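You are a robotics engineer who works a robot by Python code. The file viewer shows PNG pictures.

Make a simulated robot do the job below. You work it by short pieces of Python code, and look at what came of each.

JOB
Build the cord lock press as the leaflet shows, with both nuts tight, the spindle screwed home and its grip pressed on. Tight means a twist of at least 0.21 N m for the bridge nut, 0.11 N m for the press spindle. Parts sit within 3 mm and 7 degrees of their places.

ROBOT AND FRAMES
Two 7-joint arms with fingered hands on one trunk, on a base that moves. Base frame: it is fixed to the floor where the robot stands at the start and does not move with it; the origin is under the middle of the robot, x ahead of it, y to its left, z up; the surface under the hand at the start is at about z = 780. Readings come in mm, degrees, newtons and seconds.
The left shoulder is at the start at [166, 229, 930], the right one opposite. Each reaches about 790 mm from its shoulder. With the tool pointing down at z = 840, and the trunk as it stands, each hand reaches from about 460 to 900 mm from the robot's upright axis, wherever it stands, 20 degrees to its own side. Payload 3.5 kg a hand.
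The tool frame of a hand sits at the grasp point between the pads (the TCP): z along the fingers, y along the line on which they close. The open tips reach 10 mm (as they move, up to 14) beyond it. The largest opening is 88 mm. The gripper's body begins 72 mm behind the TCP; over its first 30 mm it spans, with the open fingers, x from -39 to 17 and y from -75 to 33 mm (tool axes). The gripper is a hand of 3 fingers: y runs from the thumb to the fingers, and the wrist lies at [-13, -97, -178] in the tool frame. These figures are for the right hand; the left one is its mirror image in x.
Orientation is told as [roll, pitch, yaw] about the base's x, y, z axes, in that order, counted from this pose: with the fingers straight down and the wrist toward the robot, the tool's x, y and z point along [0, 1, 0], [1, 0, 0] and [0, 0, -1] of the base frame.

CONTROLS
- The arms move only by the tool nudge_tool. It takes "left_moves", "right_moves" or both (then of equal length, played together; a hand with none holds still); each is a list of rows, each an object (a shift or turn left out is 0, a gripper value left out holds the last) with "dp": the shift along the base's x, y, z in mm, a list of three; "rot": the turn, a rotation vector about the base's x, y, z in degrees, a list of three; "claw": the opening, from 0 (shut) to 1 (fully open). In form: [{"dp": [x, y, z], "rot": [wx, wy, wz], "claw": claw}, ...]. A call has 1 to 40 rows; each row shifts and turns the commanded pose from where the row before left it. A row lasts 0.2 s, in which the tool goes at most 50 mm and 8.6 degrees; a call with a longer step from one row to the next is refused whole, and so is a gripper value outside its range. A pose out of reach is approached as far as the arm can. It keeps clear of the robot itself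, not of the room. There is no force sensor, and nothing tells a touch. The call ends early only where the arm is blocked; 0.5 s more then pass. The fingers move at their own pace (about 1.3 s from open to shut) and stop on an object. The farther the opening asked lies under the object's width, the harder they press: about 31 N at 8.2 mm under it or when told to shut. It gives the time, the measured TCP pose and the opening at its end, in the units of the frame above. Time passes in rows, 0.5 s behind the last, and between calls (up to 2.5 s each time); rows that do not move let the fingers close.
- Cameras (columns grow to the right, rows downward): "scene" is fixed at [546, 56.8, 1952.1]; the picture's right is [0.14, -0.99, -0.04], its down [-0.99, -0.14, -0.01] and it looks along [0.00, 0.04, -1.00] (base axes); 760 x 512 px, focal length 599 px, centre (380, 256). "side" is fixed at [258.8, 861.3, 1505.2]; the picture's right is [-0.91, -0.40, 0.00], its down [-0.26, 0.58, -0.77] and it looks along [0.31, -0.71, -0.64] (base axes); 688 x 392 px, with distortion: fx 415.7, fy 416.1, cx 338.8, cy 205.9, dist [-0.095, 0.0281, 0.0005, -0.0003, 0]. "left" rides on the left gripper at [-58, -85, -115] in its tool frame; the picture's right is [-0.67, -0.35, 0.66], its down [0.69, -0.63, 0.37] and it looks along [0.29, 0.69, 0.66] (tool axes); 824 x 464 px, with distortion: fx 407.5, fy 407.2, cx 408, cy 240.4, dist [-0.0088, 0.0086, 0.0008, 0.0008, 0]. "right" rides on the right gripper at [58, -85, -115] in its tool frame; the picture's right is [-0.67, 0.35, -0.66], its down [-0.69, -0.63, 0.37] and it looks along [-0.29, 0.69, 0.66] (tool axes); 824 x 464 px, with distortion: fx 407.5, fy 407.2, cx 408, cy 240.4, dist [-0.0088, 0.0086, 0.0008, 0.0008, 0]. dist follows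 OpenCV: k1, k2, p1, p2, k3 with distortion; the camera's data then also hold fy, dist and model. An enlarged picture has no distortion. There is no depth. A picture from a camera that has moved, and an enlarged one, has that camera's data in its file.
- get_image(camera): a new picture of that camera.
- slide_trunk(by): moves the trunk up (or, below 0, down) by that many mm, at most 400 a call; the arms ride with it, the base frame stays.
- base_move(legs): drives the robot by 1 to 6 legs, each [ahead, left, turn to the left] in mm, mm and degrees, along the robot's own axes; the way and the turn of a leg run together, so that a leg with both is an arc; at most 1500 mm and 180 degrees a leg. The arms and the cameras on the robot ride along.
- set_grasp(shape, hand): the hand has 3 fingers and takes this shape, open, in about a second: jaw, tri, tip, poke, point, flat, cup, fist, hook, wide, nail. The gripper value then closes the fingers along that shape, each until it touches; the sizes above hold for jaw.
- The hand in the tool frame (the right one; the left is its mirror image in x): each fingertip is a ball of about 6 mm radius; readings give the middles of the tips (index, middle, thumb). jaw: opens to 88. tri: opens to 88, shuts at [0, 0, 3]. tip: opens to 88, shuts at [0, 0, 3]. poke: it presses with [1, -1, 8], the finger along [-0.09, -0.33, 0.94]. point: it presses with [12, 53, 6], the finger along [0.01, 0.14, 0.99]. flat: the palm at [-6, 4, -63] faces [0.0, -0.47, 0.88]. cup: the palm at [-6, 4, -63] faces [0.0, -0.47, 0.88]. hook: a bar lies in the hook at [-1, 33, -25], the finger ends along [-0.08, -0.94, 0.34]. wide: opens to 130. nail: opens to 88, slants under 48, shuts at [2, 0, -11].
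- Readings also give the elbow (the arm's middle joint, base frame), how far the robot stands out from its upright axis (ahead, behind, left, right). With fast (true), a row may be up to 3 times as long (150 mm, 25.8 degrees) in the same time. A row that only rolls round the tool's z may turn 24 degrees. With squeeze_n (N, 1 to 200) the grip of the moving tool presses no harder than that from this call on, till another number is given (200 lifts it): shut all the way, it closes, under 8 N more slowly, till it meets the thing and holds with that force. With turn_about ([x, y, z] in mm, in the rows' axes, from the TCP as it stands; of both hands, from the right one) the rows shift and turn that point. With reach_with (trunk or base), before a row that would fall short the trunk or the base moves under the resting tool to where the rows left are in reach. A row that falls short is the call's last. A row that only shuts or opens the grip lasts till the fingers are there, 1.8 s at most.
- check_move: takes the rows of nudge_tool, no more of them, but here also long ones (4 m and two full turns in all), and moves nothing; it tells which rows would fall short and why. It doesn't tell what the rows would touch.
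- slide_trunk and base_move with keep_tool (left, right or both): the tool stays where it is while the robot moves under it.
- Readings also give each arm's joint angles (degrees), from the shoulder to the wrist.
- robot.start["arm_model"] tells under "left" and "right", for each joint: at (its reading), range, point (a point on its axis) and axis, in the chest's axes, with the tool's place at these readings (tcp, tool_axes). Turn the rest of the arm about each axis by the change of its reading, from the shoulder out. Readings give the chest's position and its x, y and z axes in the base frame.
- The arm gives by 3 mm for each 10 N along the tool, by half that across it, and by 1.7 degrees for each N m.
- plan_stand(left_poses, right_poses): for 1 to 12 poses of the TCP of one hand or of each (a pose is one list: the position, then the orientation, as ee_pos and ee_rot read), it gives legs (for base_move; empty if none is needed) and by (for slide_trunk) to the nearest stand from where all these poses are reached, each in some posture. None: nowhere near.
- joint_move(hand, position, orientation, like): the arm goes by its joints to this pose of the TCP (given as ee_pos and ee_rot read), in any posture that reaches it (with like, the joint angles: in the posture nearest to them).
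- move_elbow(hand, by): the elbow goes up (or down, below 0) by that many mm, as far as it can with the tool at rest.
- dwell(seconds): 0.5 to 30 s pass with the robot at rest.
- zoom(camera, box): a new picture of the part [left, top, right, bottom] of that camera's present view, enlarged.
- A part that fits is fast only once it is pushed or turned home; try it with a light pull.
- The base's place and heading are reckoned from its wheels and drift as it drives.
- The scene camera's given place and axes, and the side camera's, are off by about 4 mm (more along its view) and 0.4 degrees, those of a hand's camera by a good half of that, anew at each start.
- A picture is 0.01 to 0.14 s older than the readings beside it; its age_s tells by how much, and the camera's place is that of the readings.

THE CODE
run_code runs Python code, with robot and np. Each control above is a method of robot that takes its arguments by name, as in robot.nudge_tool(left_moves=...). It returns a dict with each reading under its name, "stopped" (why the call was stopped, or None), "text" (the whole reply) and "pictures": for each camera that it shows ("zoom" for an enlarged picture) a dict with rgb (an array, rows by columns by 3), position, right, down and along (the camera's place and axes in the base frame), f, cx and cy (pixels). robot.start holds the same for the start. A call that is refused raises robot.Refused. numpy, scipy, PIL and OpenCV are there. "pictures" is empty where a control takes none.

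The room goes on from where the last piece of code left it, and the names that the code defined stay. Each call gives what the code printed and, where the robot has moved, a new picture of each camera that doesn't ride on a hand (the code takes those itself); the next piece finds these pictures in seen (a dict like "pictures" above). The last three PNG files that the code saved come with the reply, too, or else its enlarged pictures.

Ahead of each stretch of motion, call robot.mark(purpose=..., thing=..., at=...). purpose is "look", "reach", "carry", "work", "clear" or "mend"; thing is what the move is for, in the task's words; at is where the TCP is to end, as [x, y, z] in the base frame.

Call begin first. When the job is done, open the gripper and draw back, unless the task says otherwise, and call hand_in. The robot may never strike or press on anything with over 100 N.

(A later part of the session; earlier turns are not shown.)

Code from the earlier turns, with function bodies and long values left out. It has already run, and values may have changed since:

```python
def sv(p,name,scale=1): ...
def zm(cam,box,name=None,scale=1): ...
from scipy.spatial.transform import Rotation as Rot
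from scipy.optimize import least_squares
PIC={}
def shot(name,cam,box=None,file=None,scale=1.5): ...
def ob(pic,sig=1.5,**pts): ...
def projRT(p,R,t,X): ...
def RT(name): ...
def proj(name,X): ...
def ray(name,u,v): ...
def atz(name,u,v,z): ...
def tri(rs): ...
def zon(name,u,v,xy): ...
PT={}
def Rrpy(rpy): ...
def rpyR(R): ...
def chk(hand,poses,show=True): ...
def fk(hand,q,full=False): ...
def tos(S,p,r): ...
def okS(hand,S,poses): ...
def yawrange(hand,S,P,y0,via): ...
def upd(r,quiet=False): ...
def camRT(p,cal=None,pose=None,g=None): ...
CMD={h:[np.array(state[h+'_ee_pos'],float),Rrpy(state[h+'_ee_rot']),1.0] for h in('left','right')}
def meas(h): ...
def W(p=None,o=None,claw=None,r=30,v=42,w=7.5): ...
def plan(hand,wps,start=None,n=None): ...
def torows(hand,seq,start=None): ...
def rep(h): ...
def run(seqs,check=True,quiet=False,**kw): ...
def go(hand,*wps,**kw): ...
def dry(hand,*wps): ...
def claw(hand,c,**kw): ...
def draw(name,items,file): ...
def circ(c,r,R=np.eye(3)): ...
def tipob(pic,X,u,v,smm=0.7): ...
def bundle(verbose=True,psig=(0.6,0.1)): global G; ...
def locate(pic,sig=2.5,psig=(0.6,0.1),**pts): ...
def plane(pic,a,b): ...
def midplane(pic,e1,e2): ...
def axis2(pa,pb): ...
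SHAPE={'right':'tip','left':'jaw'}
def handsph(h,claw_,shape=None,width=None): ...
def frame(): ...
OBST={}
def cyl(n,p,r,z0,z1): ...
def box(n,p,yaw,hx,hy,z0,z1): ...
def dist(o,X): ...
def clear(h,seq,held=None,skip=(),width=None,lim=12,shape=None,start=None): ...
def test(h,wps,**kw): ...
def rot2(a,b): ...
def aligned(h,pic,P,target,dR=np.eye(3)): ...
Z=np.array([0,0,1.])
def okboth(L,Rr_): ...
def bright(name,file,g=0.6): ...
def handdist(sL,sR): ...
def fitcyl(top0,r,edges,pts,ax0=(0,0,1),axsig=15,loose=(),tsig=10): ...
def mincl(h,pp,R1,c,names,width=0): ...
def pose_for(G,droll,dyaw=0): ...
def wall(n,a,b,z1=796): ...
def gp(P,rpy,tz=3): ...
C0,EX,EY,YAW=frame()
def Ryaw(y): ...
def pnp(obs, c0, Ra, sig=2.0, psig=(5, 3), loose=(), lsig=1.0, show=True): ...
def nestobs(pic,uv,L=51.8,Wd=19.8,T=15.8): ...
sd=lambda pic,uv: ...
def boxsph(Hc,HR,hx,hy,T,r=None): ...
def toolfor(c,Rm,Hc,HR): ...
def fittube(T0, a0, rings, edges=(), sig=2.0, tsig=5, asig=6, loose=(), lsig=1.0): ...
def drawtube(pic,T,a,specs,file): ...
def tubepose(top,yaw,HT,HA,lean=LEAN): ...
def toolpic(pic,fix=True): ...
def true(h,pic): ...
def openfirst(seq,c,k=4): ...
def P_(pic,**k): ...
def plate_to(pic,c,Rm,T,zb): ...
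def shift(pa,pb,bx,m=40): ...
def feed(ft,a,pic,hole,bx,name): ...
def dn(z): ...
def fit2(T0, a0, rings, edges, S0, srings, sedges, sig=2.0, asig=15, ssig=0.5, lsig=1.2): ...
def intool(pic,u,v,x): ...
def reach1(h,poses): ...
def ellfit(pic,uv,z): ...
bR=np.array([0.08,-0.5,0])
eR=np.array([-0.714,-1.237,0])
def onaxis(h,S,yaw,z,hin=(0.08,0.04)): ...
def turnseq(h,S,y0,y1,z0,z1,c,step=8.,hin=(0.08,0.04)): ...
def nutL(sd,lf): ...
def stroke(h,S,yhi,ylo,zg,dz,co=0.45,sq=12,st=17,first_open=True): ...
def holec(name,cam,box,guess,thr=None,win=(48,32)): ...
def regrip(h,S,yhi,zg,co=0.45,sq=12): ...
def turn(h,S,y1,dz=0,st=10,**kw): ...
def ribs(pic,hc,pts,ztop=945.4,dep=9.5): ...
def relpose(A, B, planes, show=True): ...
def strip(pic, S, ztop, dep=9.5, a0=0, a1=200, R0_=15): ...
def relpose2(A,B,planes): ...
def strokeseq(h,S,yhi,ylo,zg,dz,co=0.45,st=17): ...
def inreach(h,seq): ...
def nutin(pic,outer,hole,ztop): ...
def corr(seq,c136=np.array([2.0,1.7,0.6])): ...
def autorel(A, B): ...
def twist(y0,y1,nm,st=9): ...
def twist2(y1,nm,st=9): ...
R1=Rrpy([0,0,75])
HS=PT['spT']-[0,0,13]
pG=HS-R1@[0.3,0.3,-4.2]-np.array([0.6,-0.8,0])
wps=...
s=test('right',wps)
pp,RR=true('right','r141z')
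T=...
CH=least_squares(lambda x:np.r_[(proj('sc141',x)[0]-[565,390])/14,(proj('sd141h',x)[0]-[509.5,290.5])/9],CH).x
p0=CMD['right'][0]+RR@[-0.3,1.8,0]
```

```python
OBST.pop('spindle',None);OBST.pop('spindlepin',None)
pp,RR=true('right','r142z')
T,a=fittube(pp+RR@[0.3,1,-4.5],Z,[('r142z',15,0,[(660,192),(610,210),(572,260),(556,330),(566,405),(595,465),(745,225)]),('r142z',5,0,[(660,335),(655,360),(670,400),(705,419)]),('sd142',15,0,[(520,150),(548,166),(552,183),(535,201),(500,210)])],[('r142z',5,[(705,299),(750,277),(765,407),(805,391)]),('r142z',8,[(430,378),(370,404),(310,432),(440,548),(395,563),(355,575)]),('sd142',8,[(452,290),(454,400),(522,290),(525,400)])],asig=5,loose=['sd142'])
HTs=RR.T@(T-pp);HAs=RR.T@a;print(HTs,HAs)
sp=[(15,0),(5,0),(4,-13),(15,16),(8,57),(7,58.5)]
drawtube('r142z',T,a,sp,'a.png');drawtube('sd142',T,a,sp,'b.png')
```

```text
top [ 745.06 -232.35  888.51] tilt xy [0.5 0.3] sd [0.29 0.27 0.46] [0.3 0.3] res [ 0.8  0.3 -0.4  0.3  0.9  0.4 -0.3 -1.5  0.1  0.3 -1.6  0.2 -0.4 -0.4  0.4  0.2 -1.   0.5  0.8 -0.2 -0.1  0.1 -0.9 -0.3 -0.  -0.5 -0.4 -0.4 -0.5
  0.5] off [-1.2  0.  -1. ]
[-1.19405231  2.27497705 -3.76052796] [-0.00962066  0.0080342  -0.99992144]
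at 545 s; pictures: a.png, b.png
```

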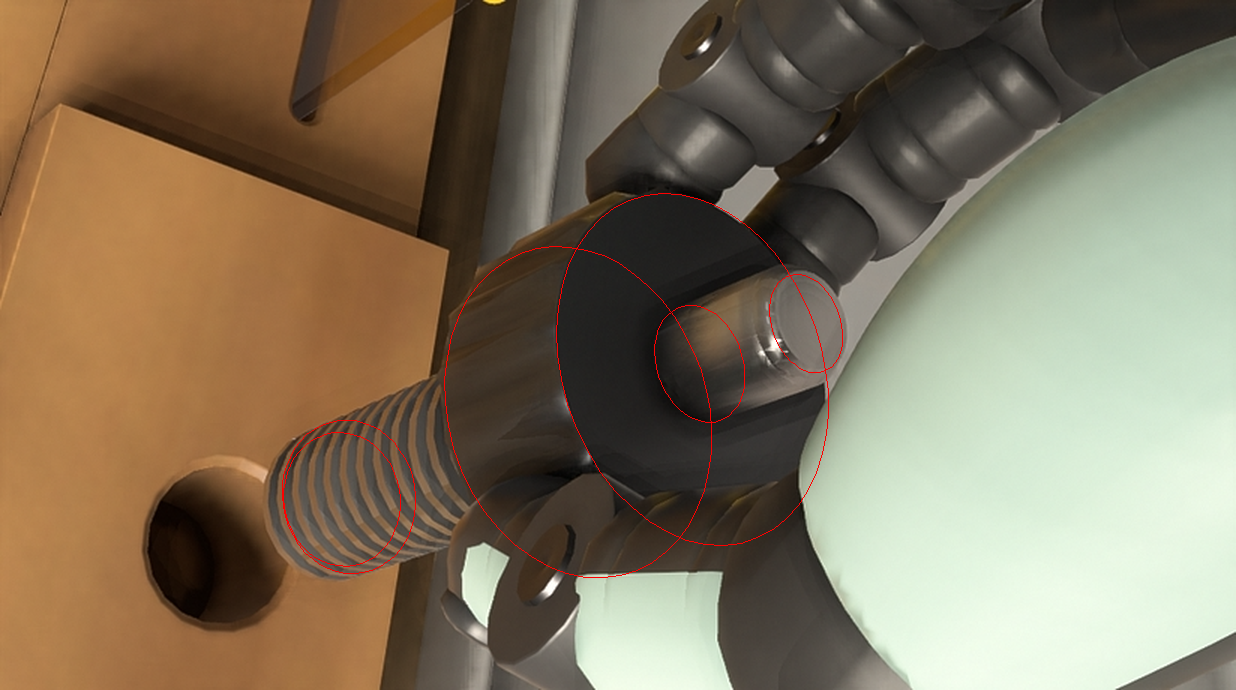

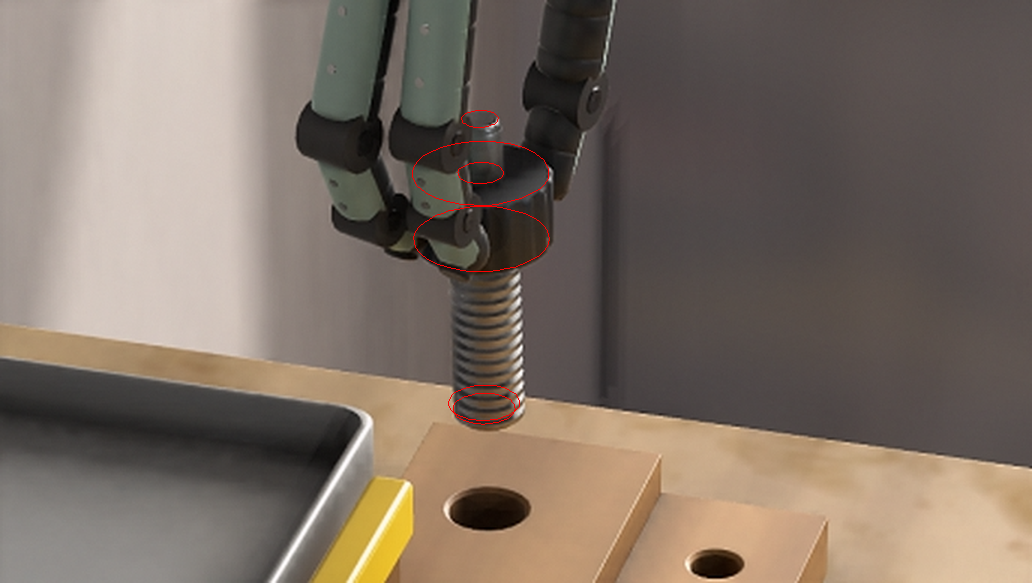

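```python
held=[(HTs-HAs*d,r) for d,r in((8,16),(25,8),(40,8),(53,8))]
for y in (140,135,128):
    R1=Rrpy([0,0,y]);R1=rot2(R1@HAs,Z)@R1
    pT=CH+[0,0,5+61]-R1@HTs-(bR+R1@eR)-[0.2,0.6,0]
    wps=[W(CMD['right'][0]+[-8,6,60],None,r=45,v=28),W([640,50,1015],[0,0,y-30],r=70,v=40,w=8),W(pT+[14,0,14],R1,r=12,v=28,w=7),W(pT,v=8)]
    s=test('right',wps,held=held)
    s2=[(*onaxis('right',CH,y,z),0.) for z in(975,965)]+turnseq('right',CH,y,-15,960,960,0,17)
    print(y,inreach('right',s+s2))
```

```text
rows 18 near: {'bridge': (5.2, 'held', 17)}
every row is in reach
140 every row is in reach
rows 18 near: {'bridge': (5.2, 'held', 17)}
every row is in reach
135 every row is in reach
rows 18 near: {'bridge': (5.2, 'held', 17)}
every row is in reach
128 every row is in reach
at 545 s; pictures: scene, side
```

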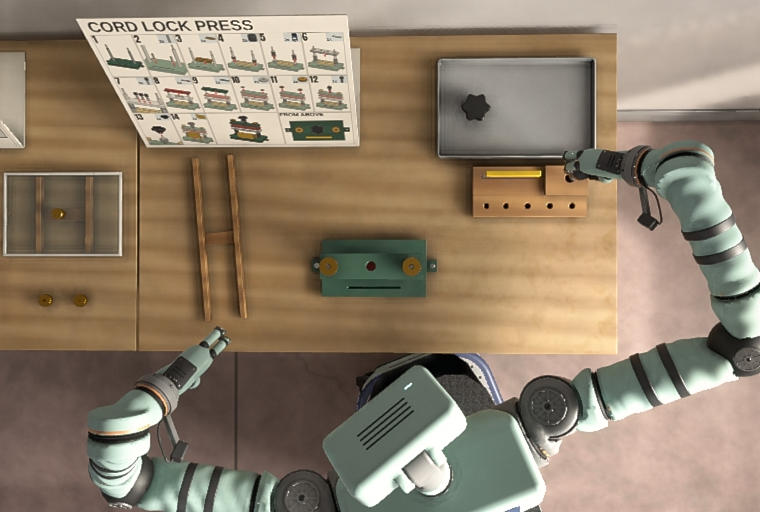

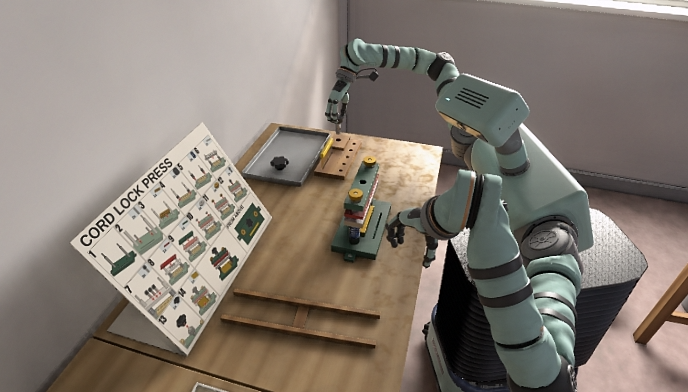

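```python
y=138
R1=Rrpy([0,0,y]);R1=rot2(R1@HAs,Z)@R1
pT=CH+[0,0,5+61]-R1@HTs-(bR+R1@eR)-[0.2,0.6,0]
wps=[W(CMD['right'][0]+[-8,6,60],None,r=45,v=28),W([640,50,1015],[0,0,y-30],r=70,v=40,w=8),W(pT+[14,0,14],R1,r=12,v=28,w=7),W(pT,v=8)]
go('right',*wps)
shot('r143z','right',[270,230,480,400],'a.png');shot('sd143','side',[340,142,390,192],'b.png');shot('l143','left',[400,0,490,60],'c.png')
```

```text
right t 549.9 pos [524.  108.7 987.4] rot [-0.7, -0.5, 137.7] err [-2.   0.1 -0.4] [ 0.1 -0.1 -0.3] w 25.7 tips [[7.4, 16.4, 3.4], [-7.8, 18.0, 2.9], [0.6, -19.3, 2.5]]
at 550 s; pictures: scene, side, a.png, b.png, c.png
```

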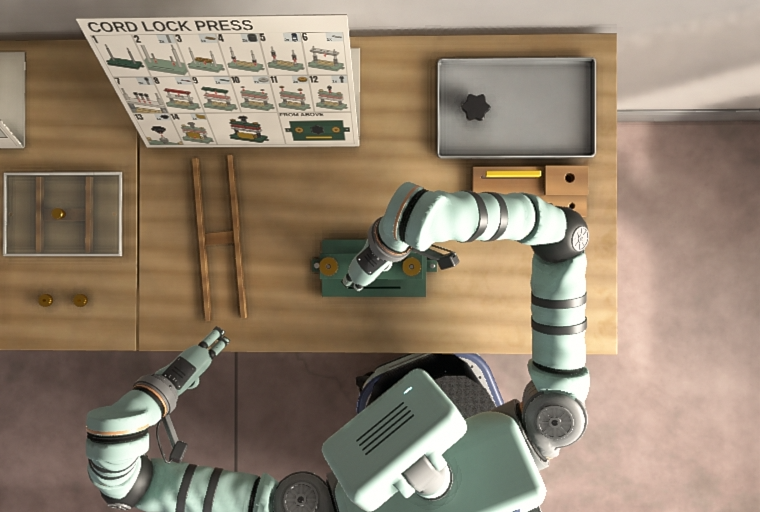

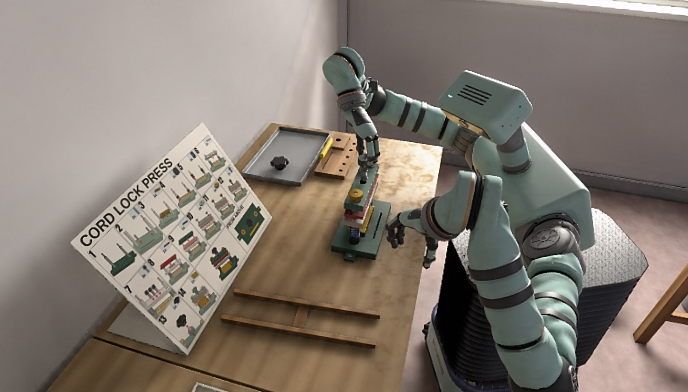

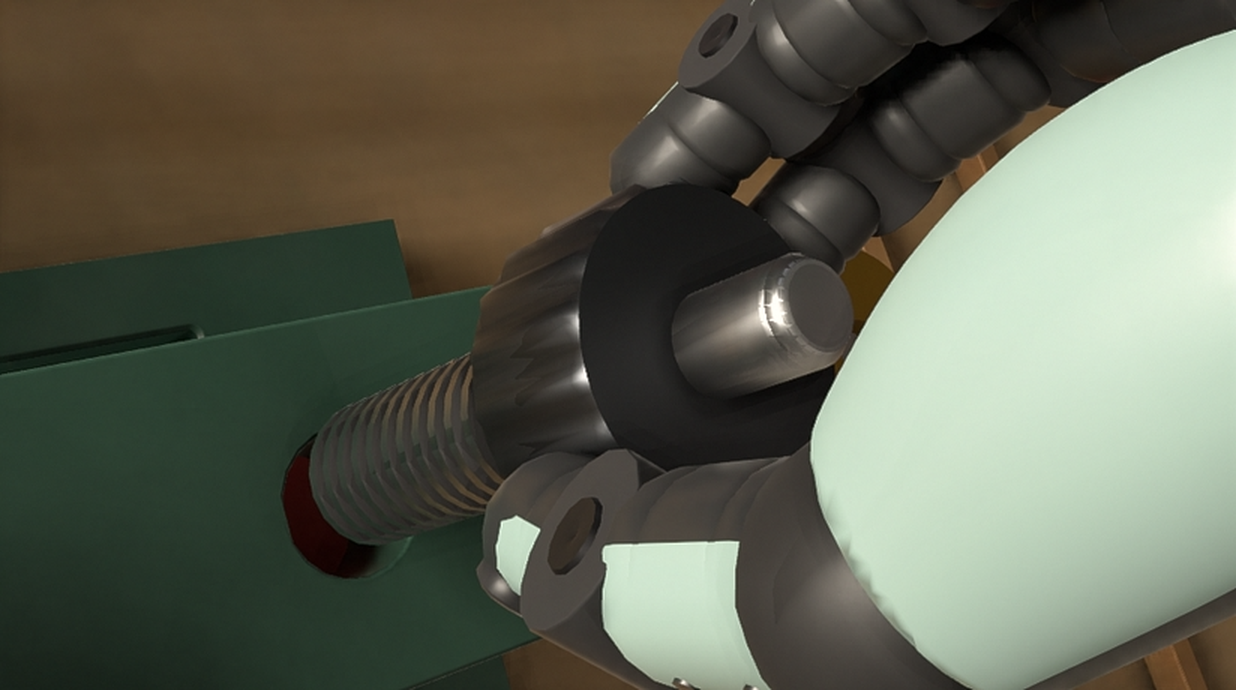

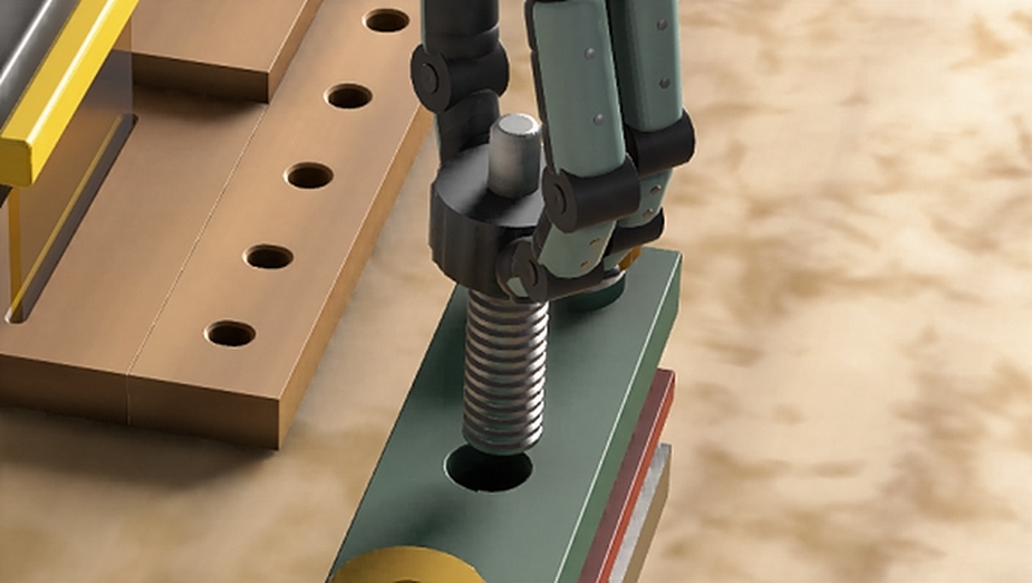

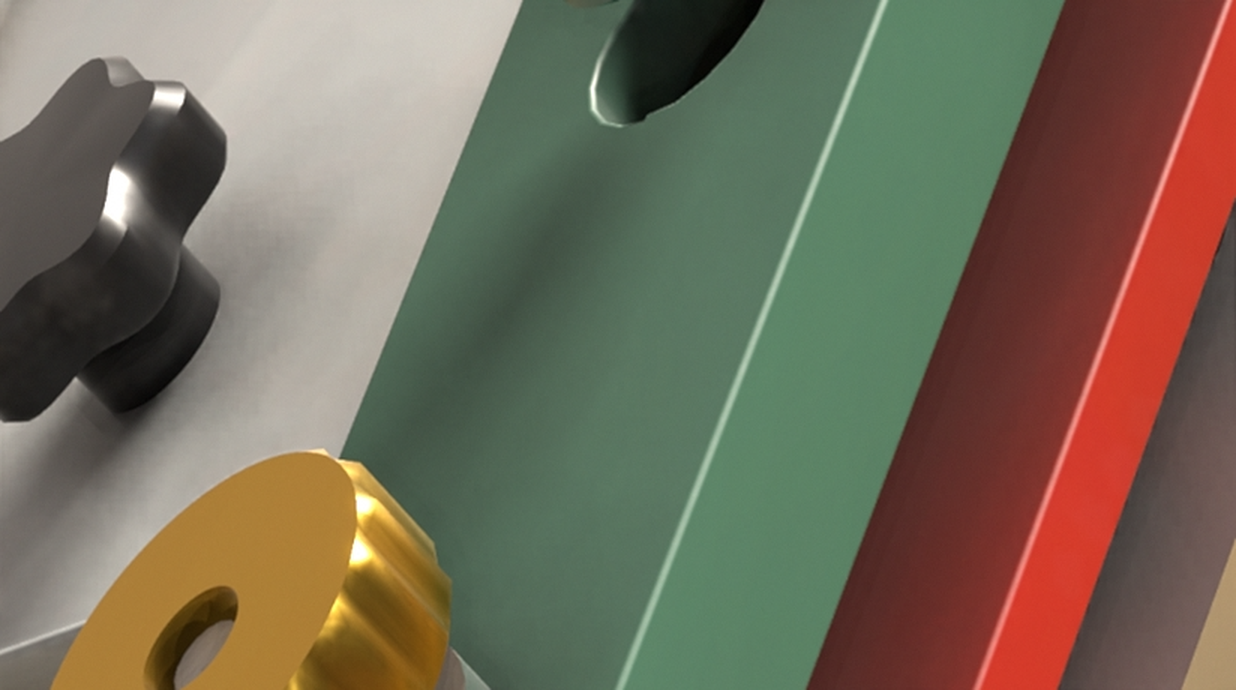

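```python
pp,RR=true('right','r143z')
rings=[('r143z',15,0,[(680,184),(630,201),(595,247),(580,315),(590,385),(617,443),(750,208)]),('r143z',5,0,[(677,312),(672,338),(686,376),(720,397)]),
('sd143',15,0,[(480,146),(450,162),(436,190),(450,211),(490,226),(520,227)]),('sd143',0,-13,[(516.5,124)]),('r143z',0,-13,[(820,305)])]
ed=[('r143z',5,[(715,283),(765,262),(765,388),(810,372)]),('r143z',8,[(462,357),(410,380),(350,405),(470,517),(425,531),(385,543)]),('sd143',8,[(467,315),(463,420),(549,315),(543,420)]),('sd143',5,[(490,140),(488,178)])]
sr=[('r143z',8.5,0,[(310,439),(288,465),(282,500),(295,548),(325,572),(355,578)]),('sd143',8.5,0,[(445,467),(460,486),(490,492),(520,485),(533,470),(462,449)])]
T,a,S,of=fit2(pp+RR@HTs,Z,rings,ed,CH,sr,[],ssig=0.3,asig=5)
HTs=RR.T@(T-pp-of['right']);HAs=RR.T@a
print('tip',T-61*a-S,HTs,HAs,pp+of['right']-CMD['right'][0])
o=of['right'];Ba=rot2(Z,a);sp=[(15,0),(5,0),(4,-13),(8,59.5),(7,61)]
draw('r143z',[(circ(T-o-d*a,r,Ba),'red') for r,d in sp]+[(circ(S-o,8.5),'yellow')],'a.png');draw('sd143',[(circ(T-d*a,r,Ba),'red') for r,d in sp]+[(circ(S,8.5),'yellow')],'b.png')
```

```text
top [524.68 109.64 992.74] tilt [ 0.1 -0.2] [0.1 0.5] stud [526.68 110.78 925.38] T-S [-2.   -1.14 67.36] sd [0.13 0.21 0.24] cam off {'right': [2.2, 1.69, 0.77]}
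res [-0.3 -0.2 -0.5  0.2  0.6  0.9 -0.8 -0.1  0.6  0.1 -1.2  0.5 -0.8  0.5  1.3  0.6 -0.2 -0.1  1.8 -1.7  0.7  0.2  0.4  0.2 -0.2 -0.5 -0.8 -0.3 -0.2
 -0.3 -0.6 -0.  -0.2  0.5  0.3 -0.2  0. ] [ 0.3  0.6 -0.4  0.2 -0.3  0.3  1.2  0.7 -0.1 -0.1  0.9 -0.4]
tip [-2.05817293 -0.88125856  6.36244998] [-1.14653581  1.89198406 -4.04336148] [-0.01108947  0.00578557 -0.99992177] [-0.69588923 -0.98918927  0.8659948 ]
at 550 s; pictures: a.png, b.png
```

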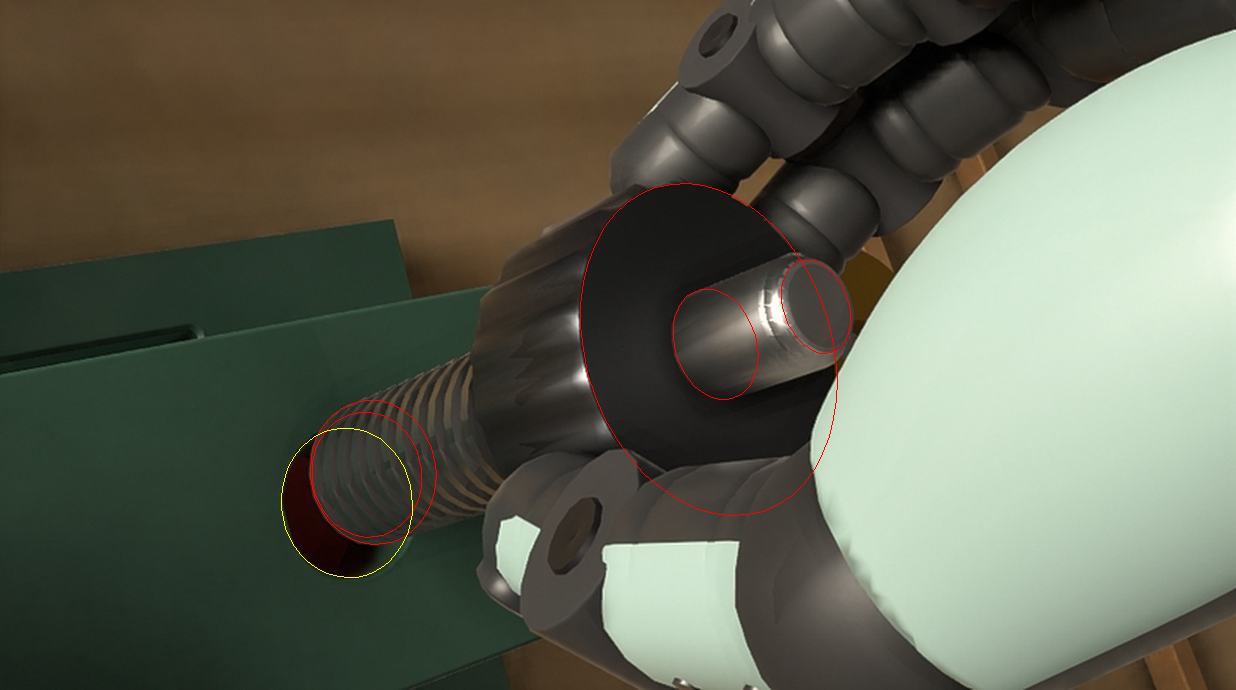

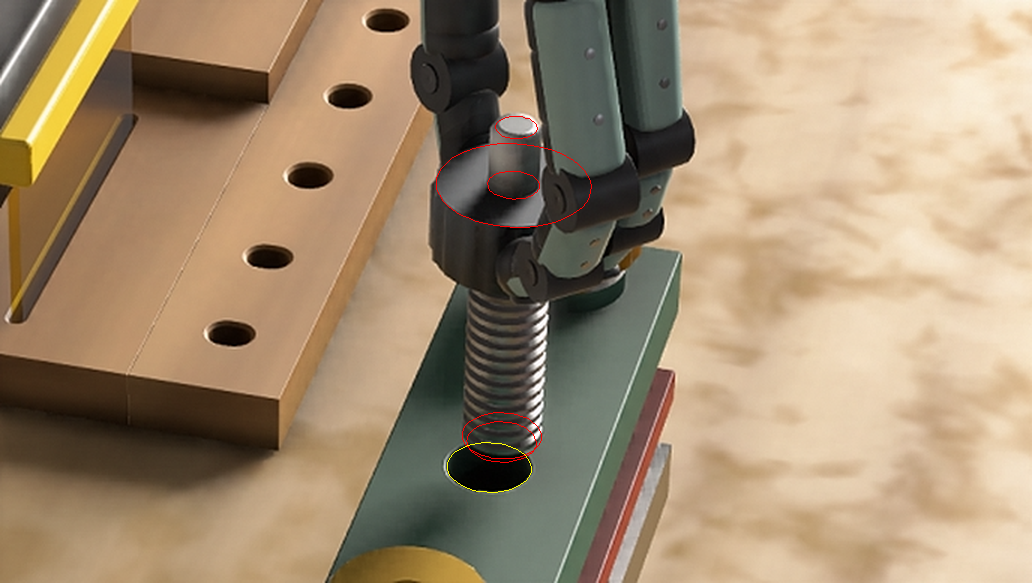

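```python
import inspect
print(CMD, SHAPE, CH)
shot('r97a','right',[280,230,480,390],'a.png'); shot('s97a','side',[340,142,390,192],'b.png')
```

```text
{'left': [array([345., 345., 985.]), array([[ 0.46947156,  0.88294759,  0.        ],
       [ 0.88294759, -0.46947156,  0.        ],
       [ 0.        ,  0.        , -1.        ]]), 0.6], 'right': [array([526.01619497, 108.57706455, 987.79926886]), array([[-0.66912836, -0.7431467 ,  0.00046691],
       [-0.74308457,  0.66908029,  0.01252547],
       [-0.00962066,  0.0080342 , -0.99992144]]), 0]} {'right': 'tri', 'left': 'jaw'} [526.79980184 110.74229638 925.58619745]
at 550 s; pictures: a.png, b.png
```

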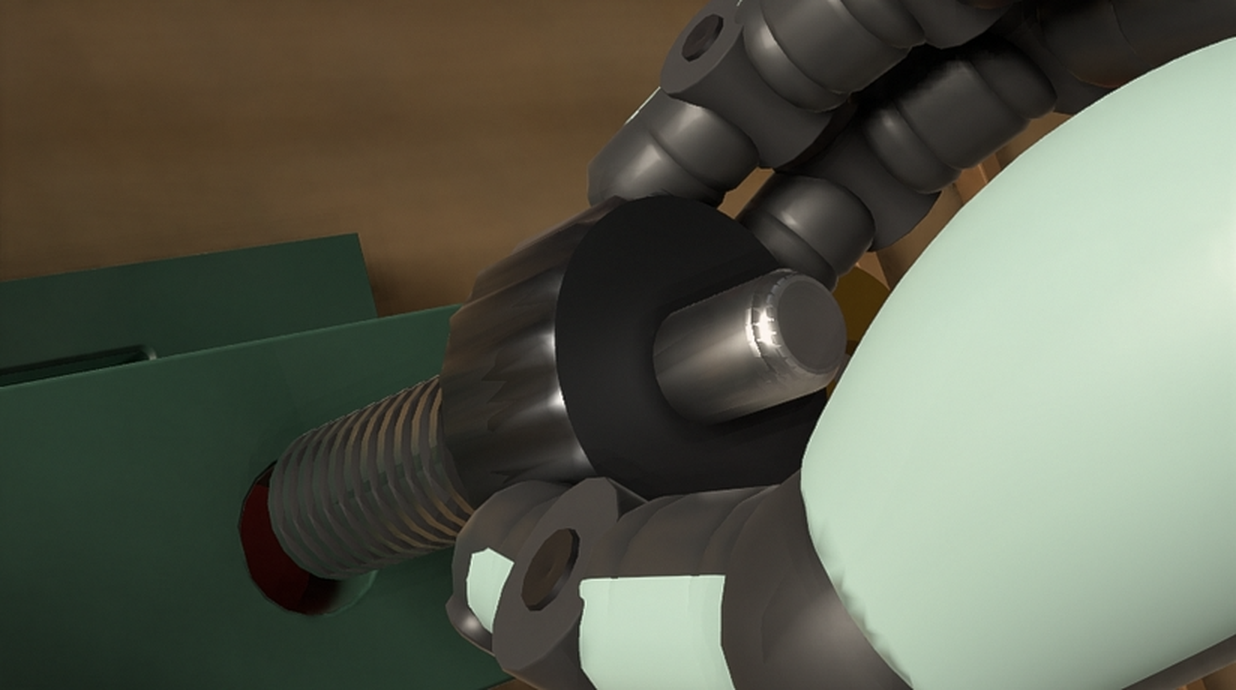

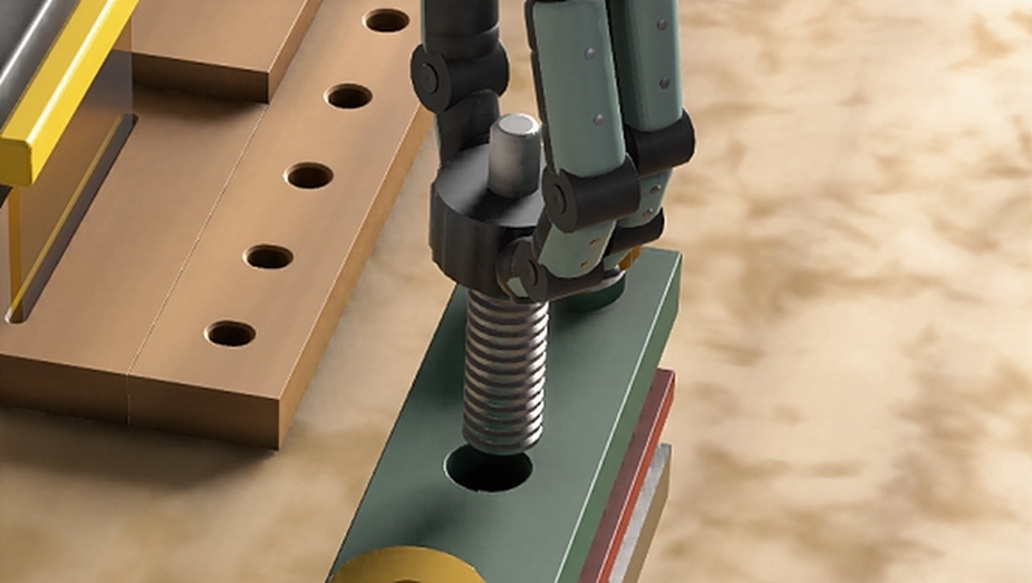

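```python
p,R,c=CMD['right']
robot.mark(purpose='carry',thing='press spindle',at=[528.1,109.6,965])
go('right',W(p+[2.05,1.0,-2.0],r=1,v=2),W(p+[2.05,1.0,-5.0],v=2),squeeze_n=14)
shot('r97b','right',[280,230,480,390],'a.png'); shot('s97b','side',[340,142,390,192],'b.png')
print(true('right','r97a')[0],true('right','r97b')[0])
```

```text
right t 551.1 pos [526.4 109.7 983.1] rot [-0.7, -0.5, 137.7] err [-1.7  0.1  0.3] [ 0.1 -0.1 -0.3] w 25.3 tips [[7.4, 16.4, 3.4], [-7.8, 18.0, 2.9], [0.6, -19.3, 2.5]]
[523.11639404 105.89894435 987.89727293] [527.25856839 108.19438103 983.90094979]
at 551 s; pictures: scene, side, a.png, b.png
```

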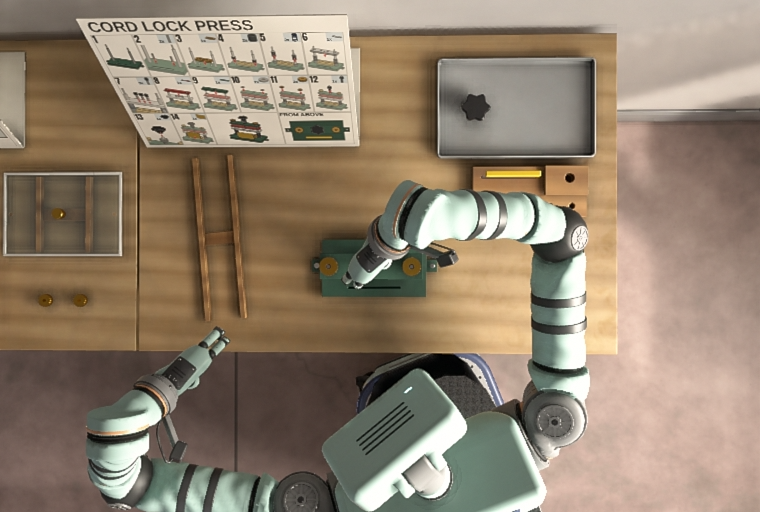

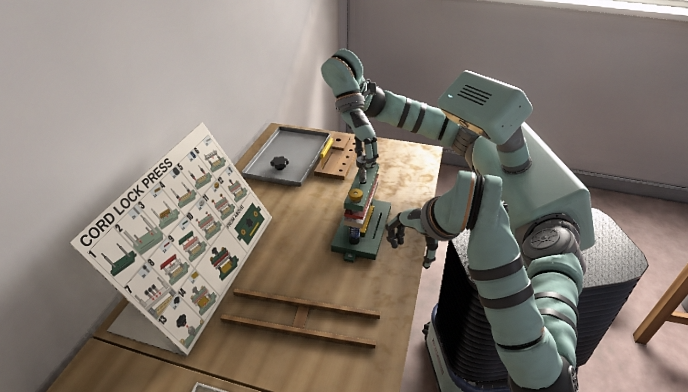

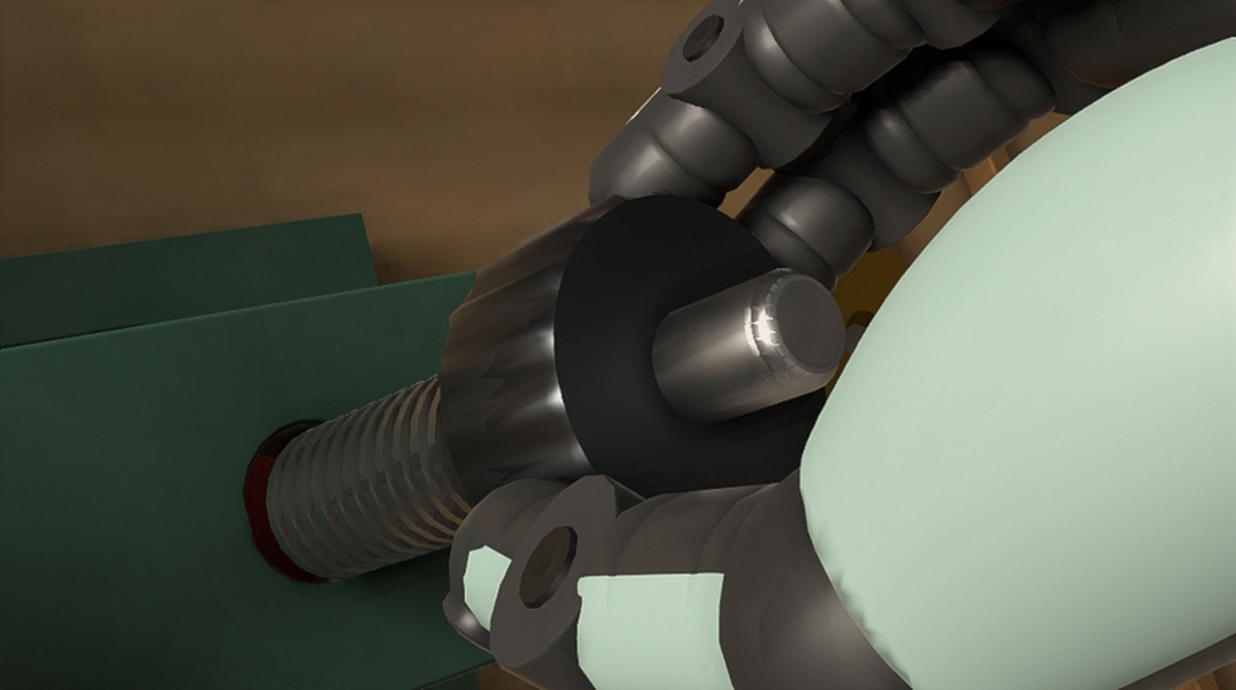

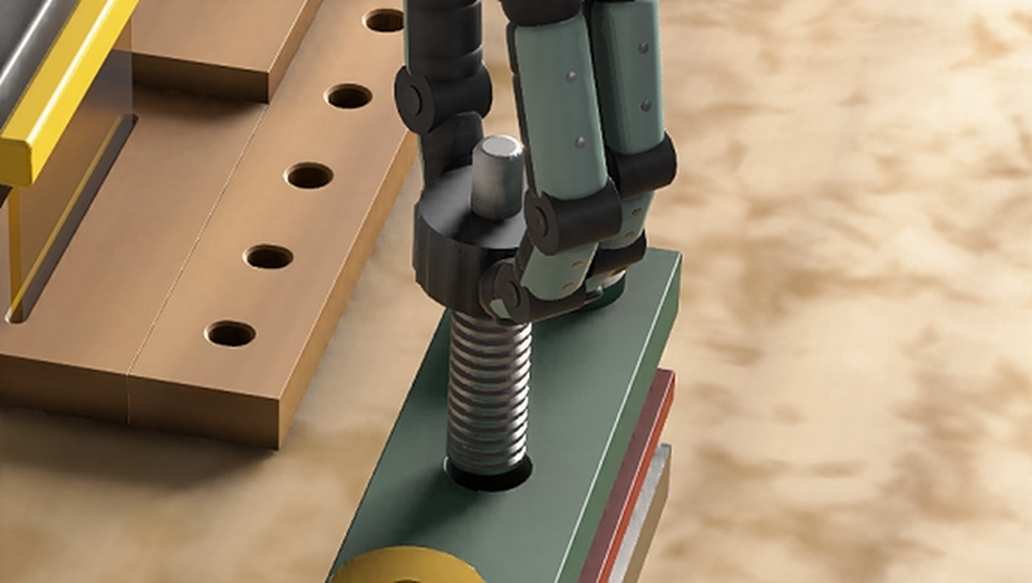

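```python
p,R,c=CMD['right']
go('right',W(p+[0,0,-7.0],v=2.5),squeeze_n=14)
shot('r97c','right',[280,230,480,390],'a.png'); shot('s97c','side',[340,142,390,192],'b.png')
```

```text
right t 552.2 pos [526.6 110.2 979.5] rot [-0.8, -0.7, 137.8] err [-1.5  0.6  3.7] [ 0.3  0.  -0.2] w 24.7 tips [[6.6, 17.9, 2.7], [-7.8, 18.0, 2.9], [1.1, -18.8, 1.6]]
at 552 s; pictures: scene, side, a.png, b.png
```

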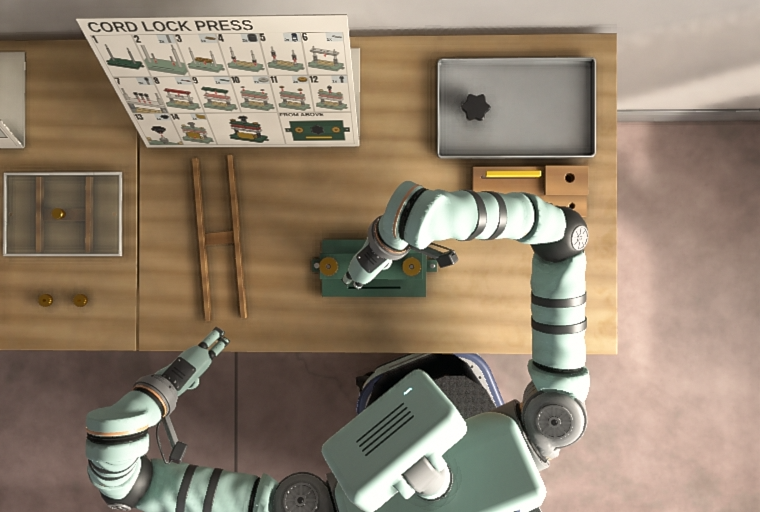

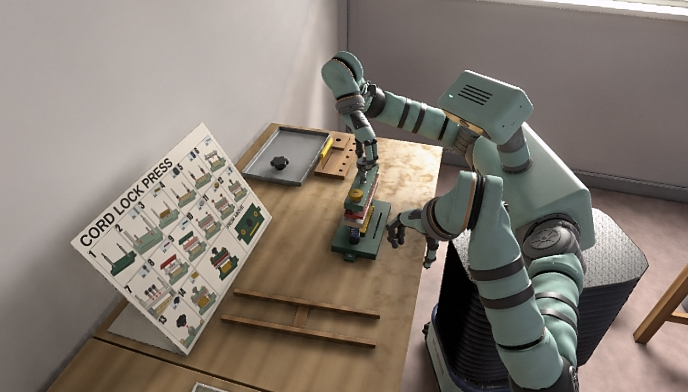

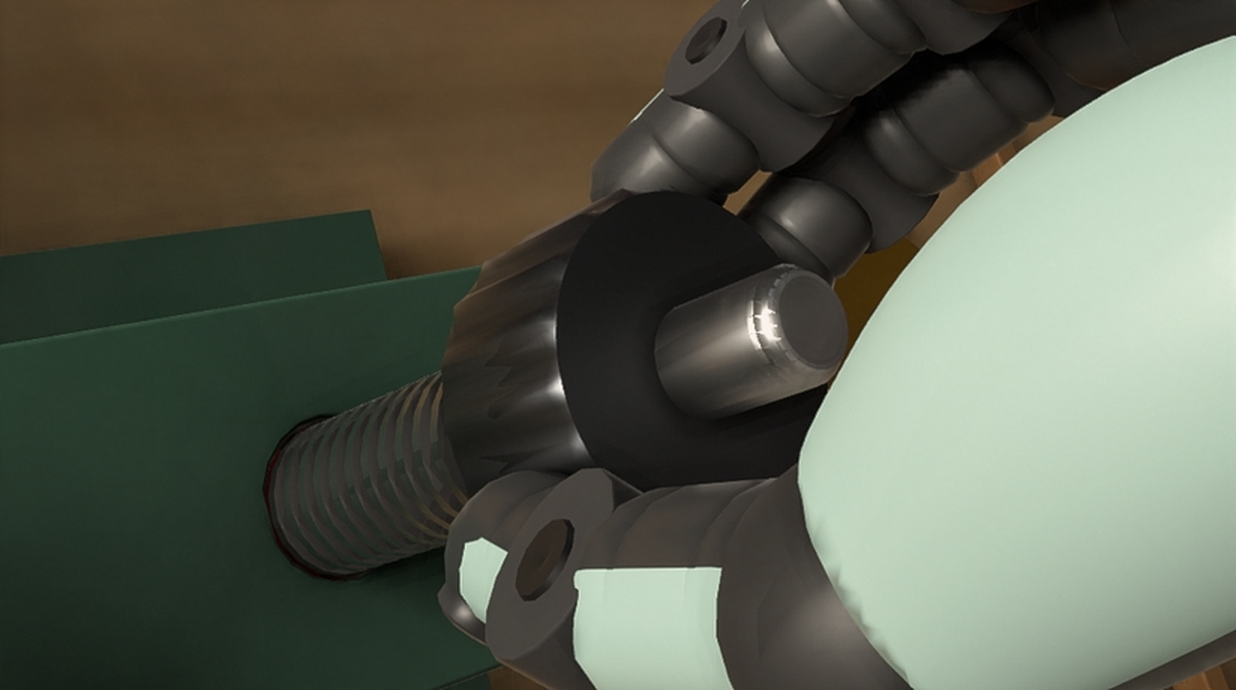

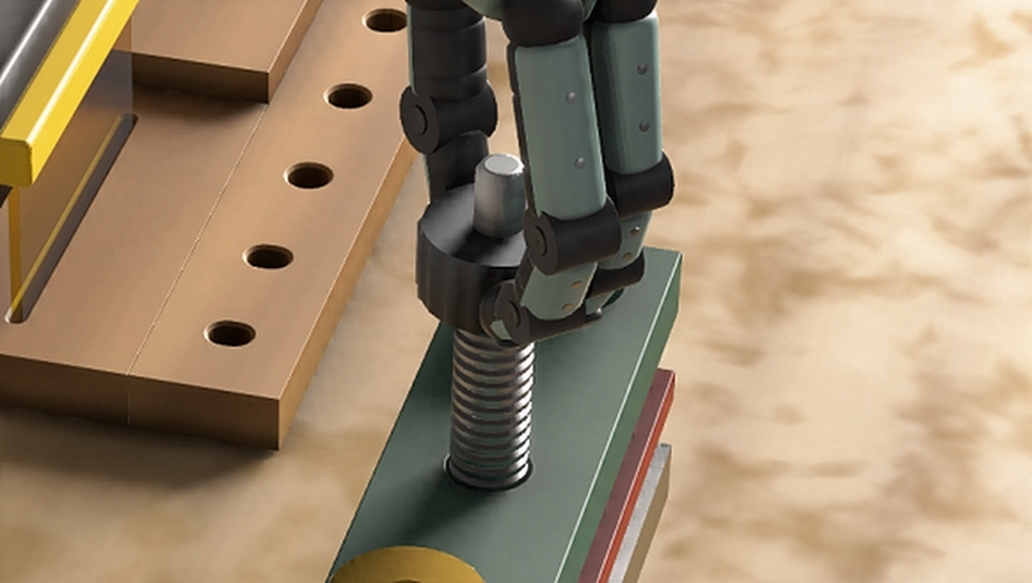

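```python
p,R,c=CMD['right']
print(bR,eR,HTs,HAs)
print(p+bR+R@(eR+np.array([-1.15,1.89,0])), CH)
def pintop(name,guess,win=30):
    im=np.asarray(PIC[name]['rgb']).astype(float);s=PIC[name]['scale']
    g=im.min(axis=2);u,v=int(guess[0]/s),int(guess[1]/s);w=int(win/s)
    sub=g[v-w:v+w,u-w:u+w];import scipy.ndimage as ni
    m=sub>0.8*np.percentile(sub,93);m=ni.binary_opening(m,iterations=2);lab,n=ni.label(m)
    k=lab[w,w] or (np.argmax([(lab==i).sum() for i in range(1,n+1)])+1)
    ys,xs=np.nonzero(lab==k);return np.array([(xs.mean()+u-w+.5)*s,(ys.mean()+v-w+.5)*s]),len(xs)
for n,g in [('s97a',(517,125)),('s97b',(500,147)),('s97c',(502,165))]:
    print(n,pintop(n,g))
print(proj('s97c',np.array([[526.8,110.7,z] for z in (1000,990,980,970,960,950)])))
for ylo in (-15,-25,-35):
  for yhi in (138,145,150):
    print(yhi,ylo,reach1('right',[(np.array([527,110,z]),[0,0,y]) for z in (978,950) for y in (yhi,ylo)]))
```

```text
[ 0.08 -0.5   0.  ] [-0.714 -1.237  0.   ] [-1.14653581  1.89198406 -4.04336148] [-0.01108947  0.00578557 -0.99992177]
[528.90817544 110.89908362 975.8224481 ] [526.79980184 110.74229638 925.58619745]
s97a (array([521.88362069, 122.39655172]), 348)
s97b (array([504.37747253, 140.48076923]), 455)
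s97c (array([504.46698113, 155.32358491]), 530)
[[502.81647877 153.473127  ]
 [500.86564537 197.31808165]
 [498.94099955 240.57447091]
 [497.04201751 283.25406694]
 [495.16818934 325.36833001]
 [493.31901855 366.9284188 ]]
138 -15 ok
145 -15 ok
150 -15 row 1 joint 5 at its end (1  short by 1.0 mm
138 -25 row 2 joint 1, 7 at its end  short by 1.0 mm
145 -25 row 2 joint 1, 7 at its end  short by 1.0 mm
150 -25 row 1, 2 joint 5 at its end (1  short by 1.0 mm
138 -35 row 2, 3, 4 joint 1, 7 at its end  short by 1.0 mm
145 -35 row 2, 3, 4 joint 5 at its end (1  short by 1.0 mm
150 -35 row 1, 2, 3, 4 joint 5 at its end (1  short by 1.0 mm
at 552 s; pictures: scene, side
```

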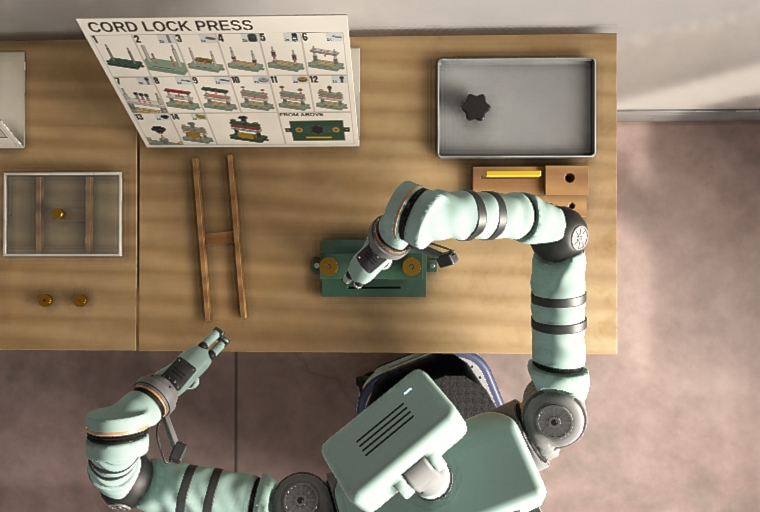

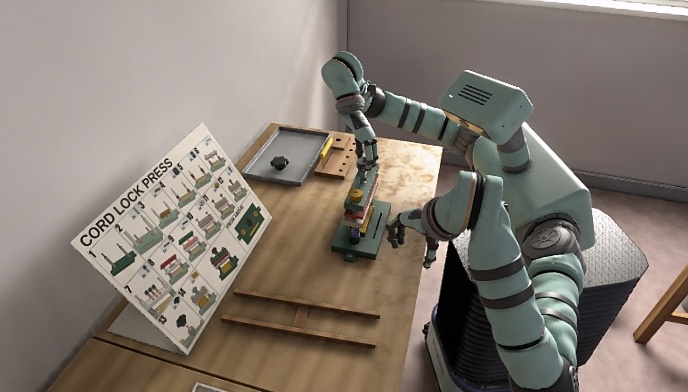

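```python
p0,R0s,c=CMD['right'];p0=p0.copy();R0s=R0s.copy()
hs=np.array([-1.15,1.89,0])
def Rz(a): return Rot.from_rotvec([0,0,np.radians(a)]).as_matrix()
def firstpose(y,S,z):
    R=Rz(y-138)@R0s; q=np.array([S[0],S[1],0])-bR-R@(eR+hs);q[2]=z;return q,R,0.
def ramp(n):
    w=np.ones(n);w[0]=w[-1]=0.5;return np.cumsum(w)/w.sum()
Sa=np.array([528.9,110.9]);Sb=np.array([528.0,110.8])
robot.mark(purpose='work',thing='press spindle',at=[527,110,976])
run({'right':[firstpose(138-70*t,Sa+(Sb-Sa)*t,975.8+0.6*t) for t in ramp(9)]},squeeze_n=14)
shot('r98a','right',[280,230,480,390],'a.png'); shot('s98a','side',[340,142,390,192],'b.png')
shot('l98a','left',None,'c.png')
```

```text
right t 554.4 pos [525.1 110.9 978.4] rot [-0.7, -0.2, 67.8] err [-0.8 -0.5  2. ] [-0.3 -0.  -0.2] w 24.7 tips [[7.3, 16.6, 2.9], [-7.0, 18.4, 3.4], [0.0, -18.6, 2.3]]
at 554 s; pictures: scene, side, a.png, b.png, c.png
```

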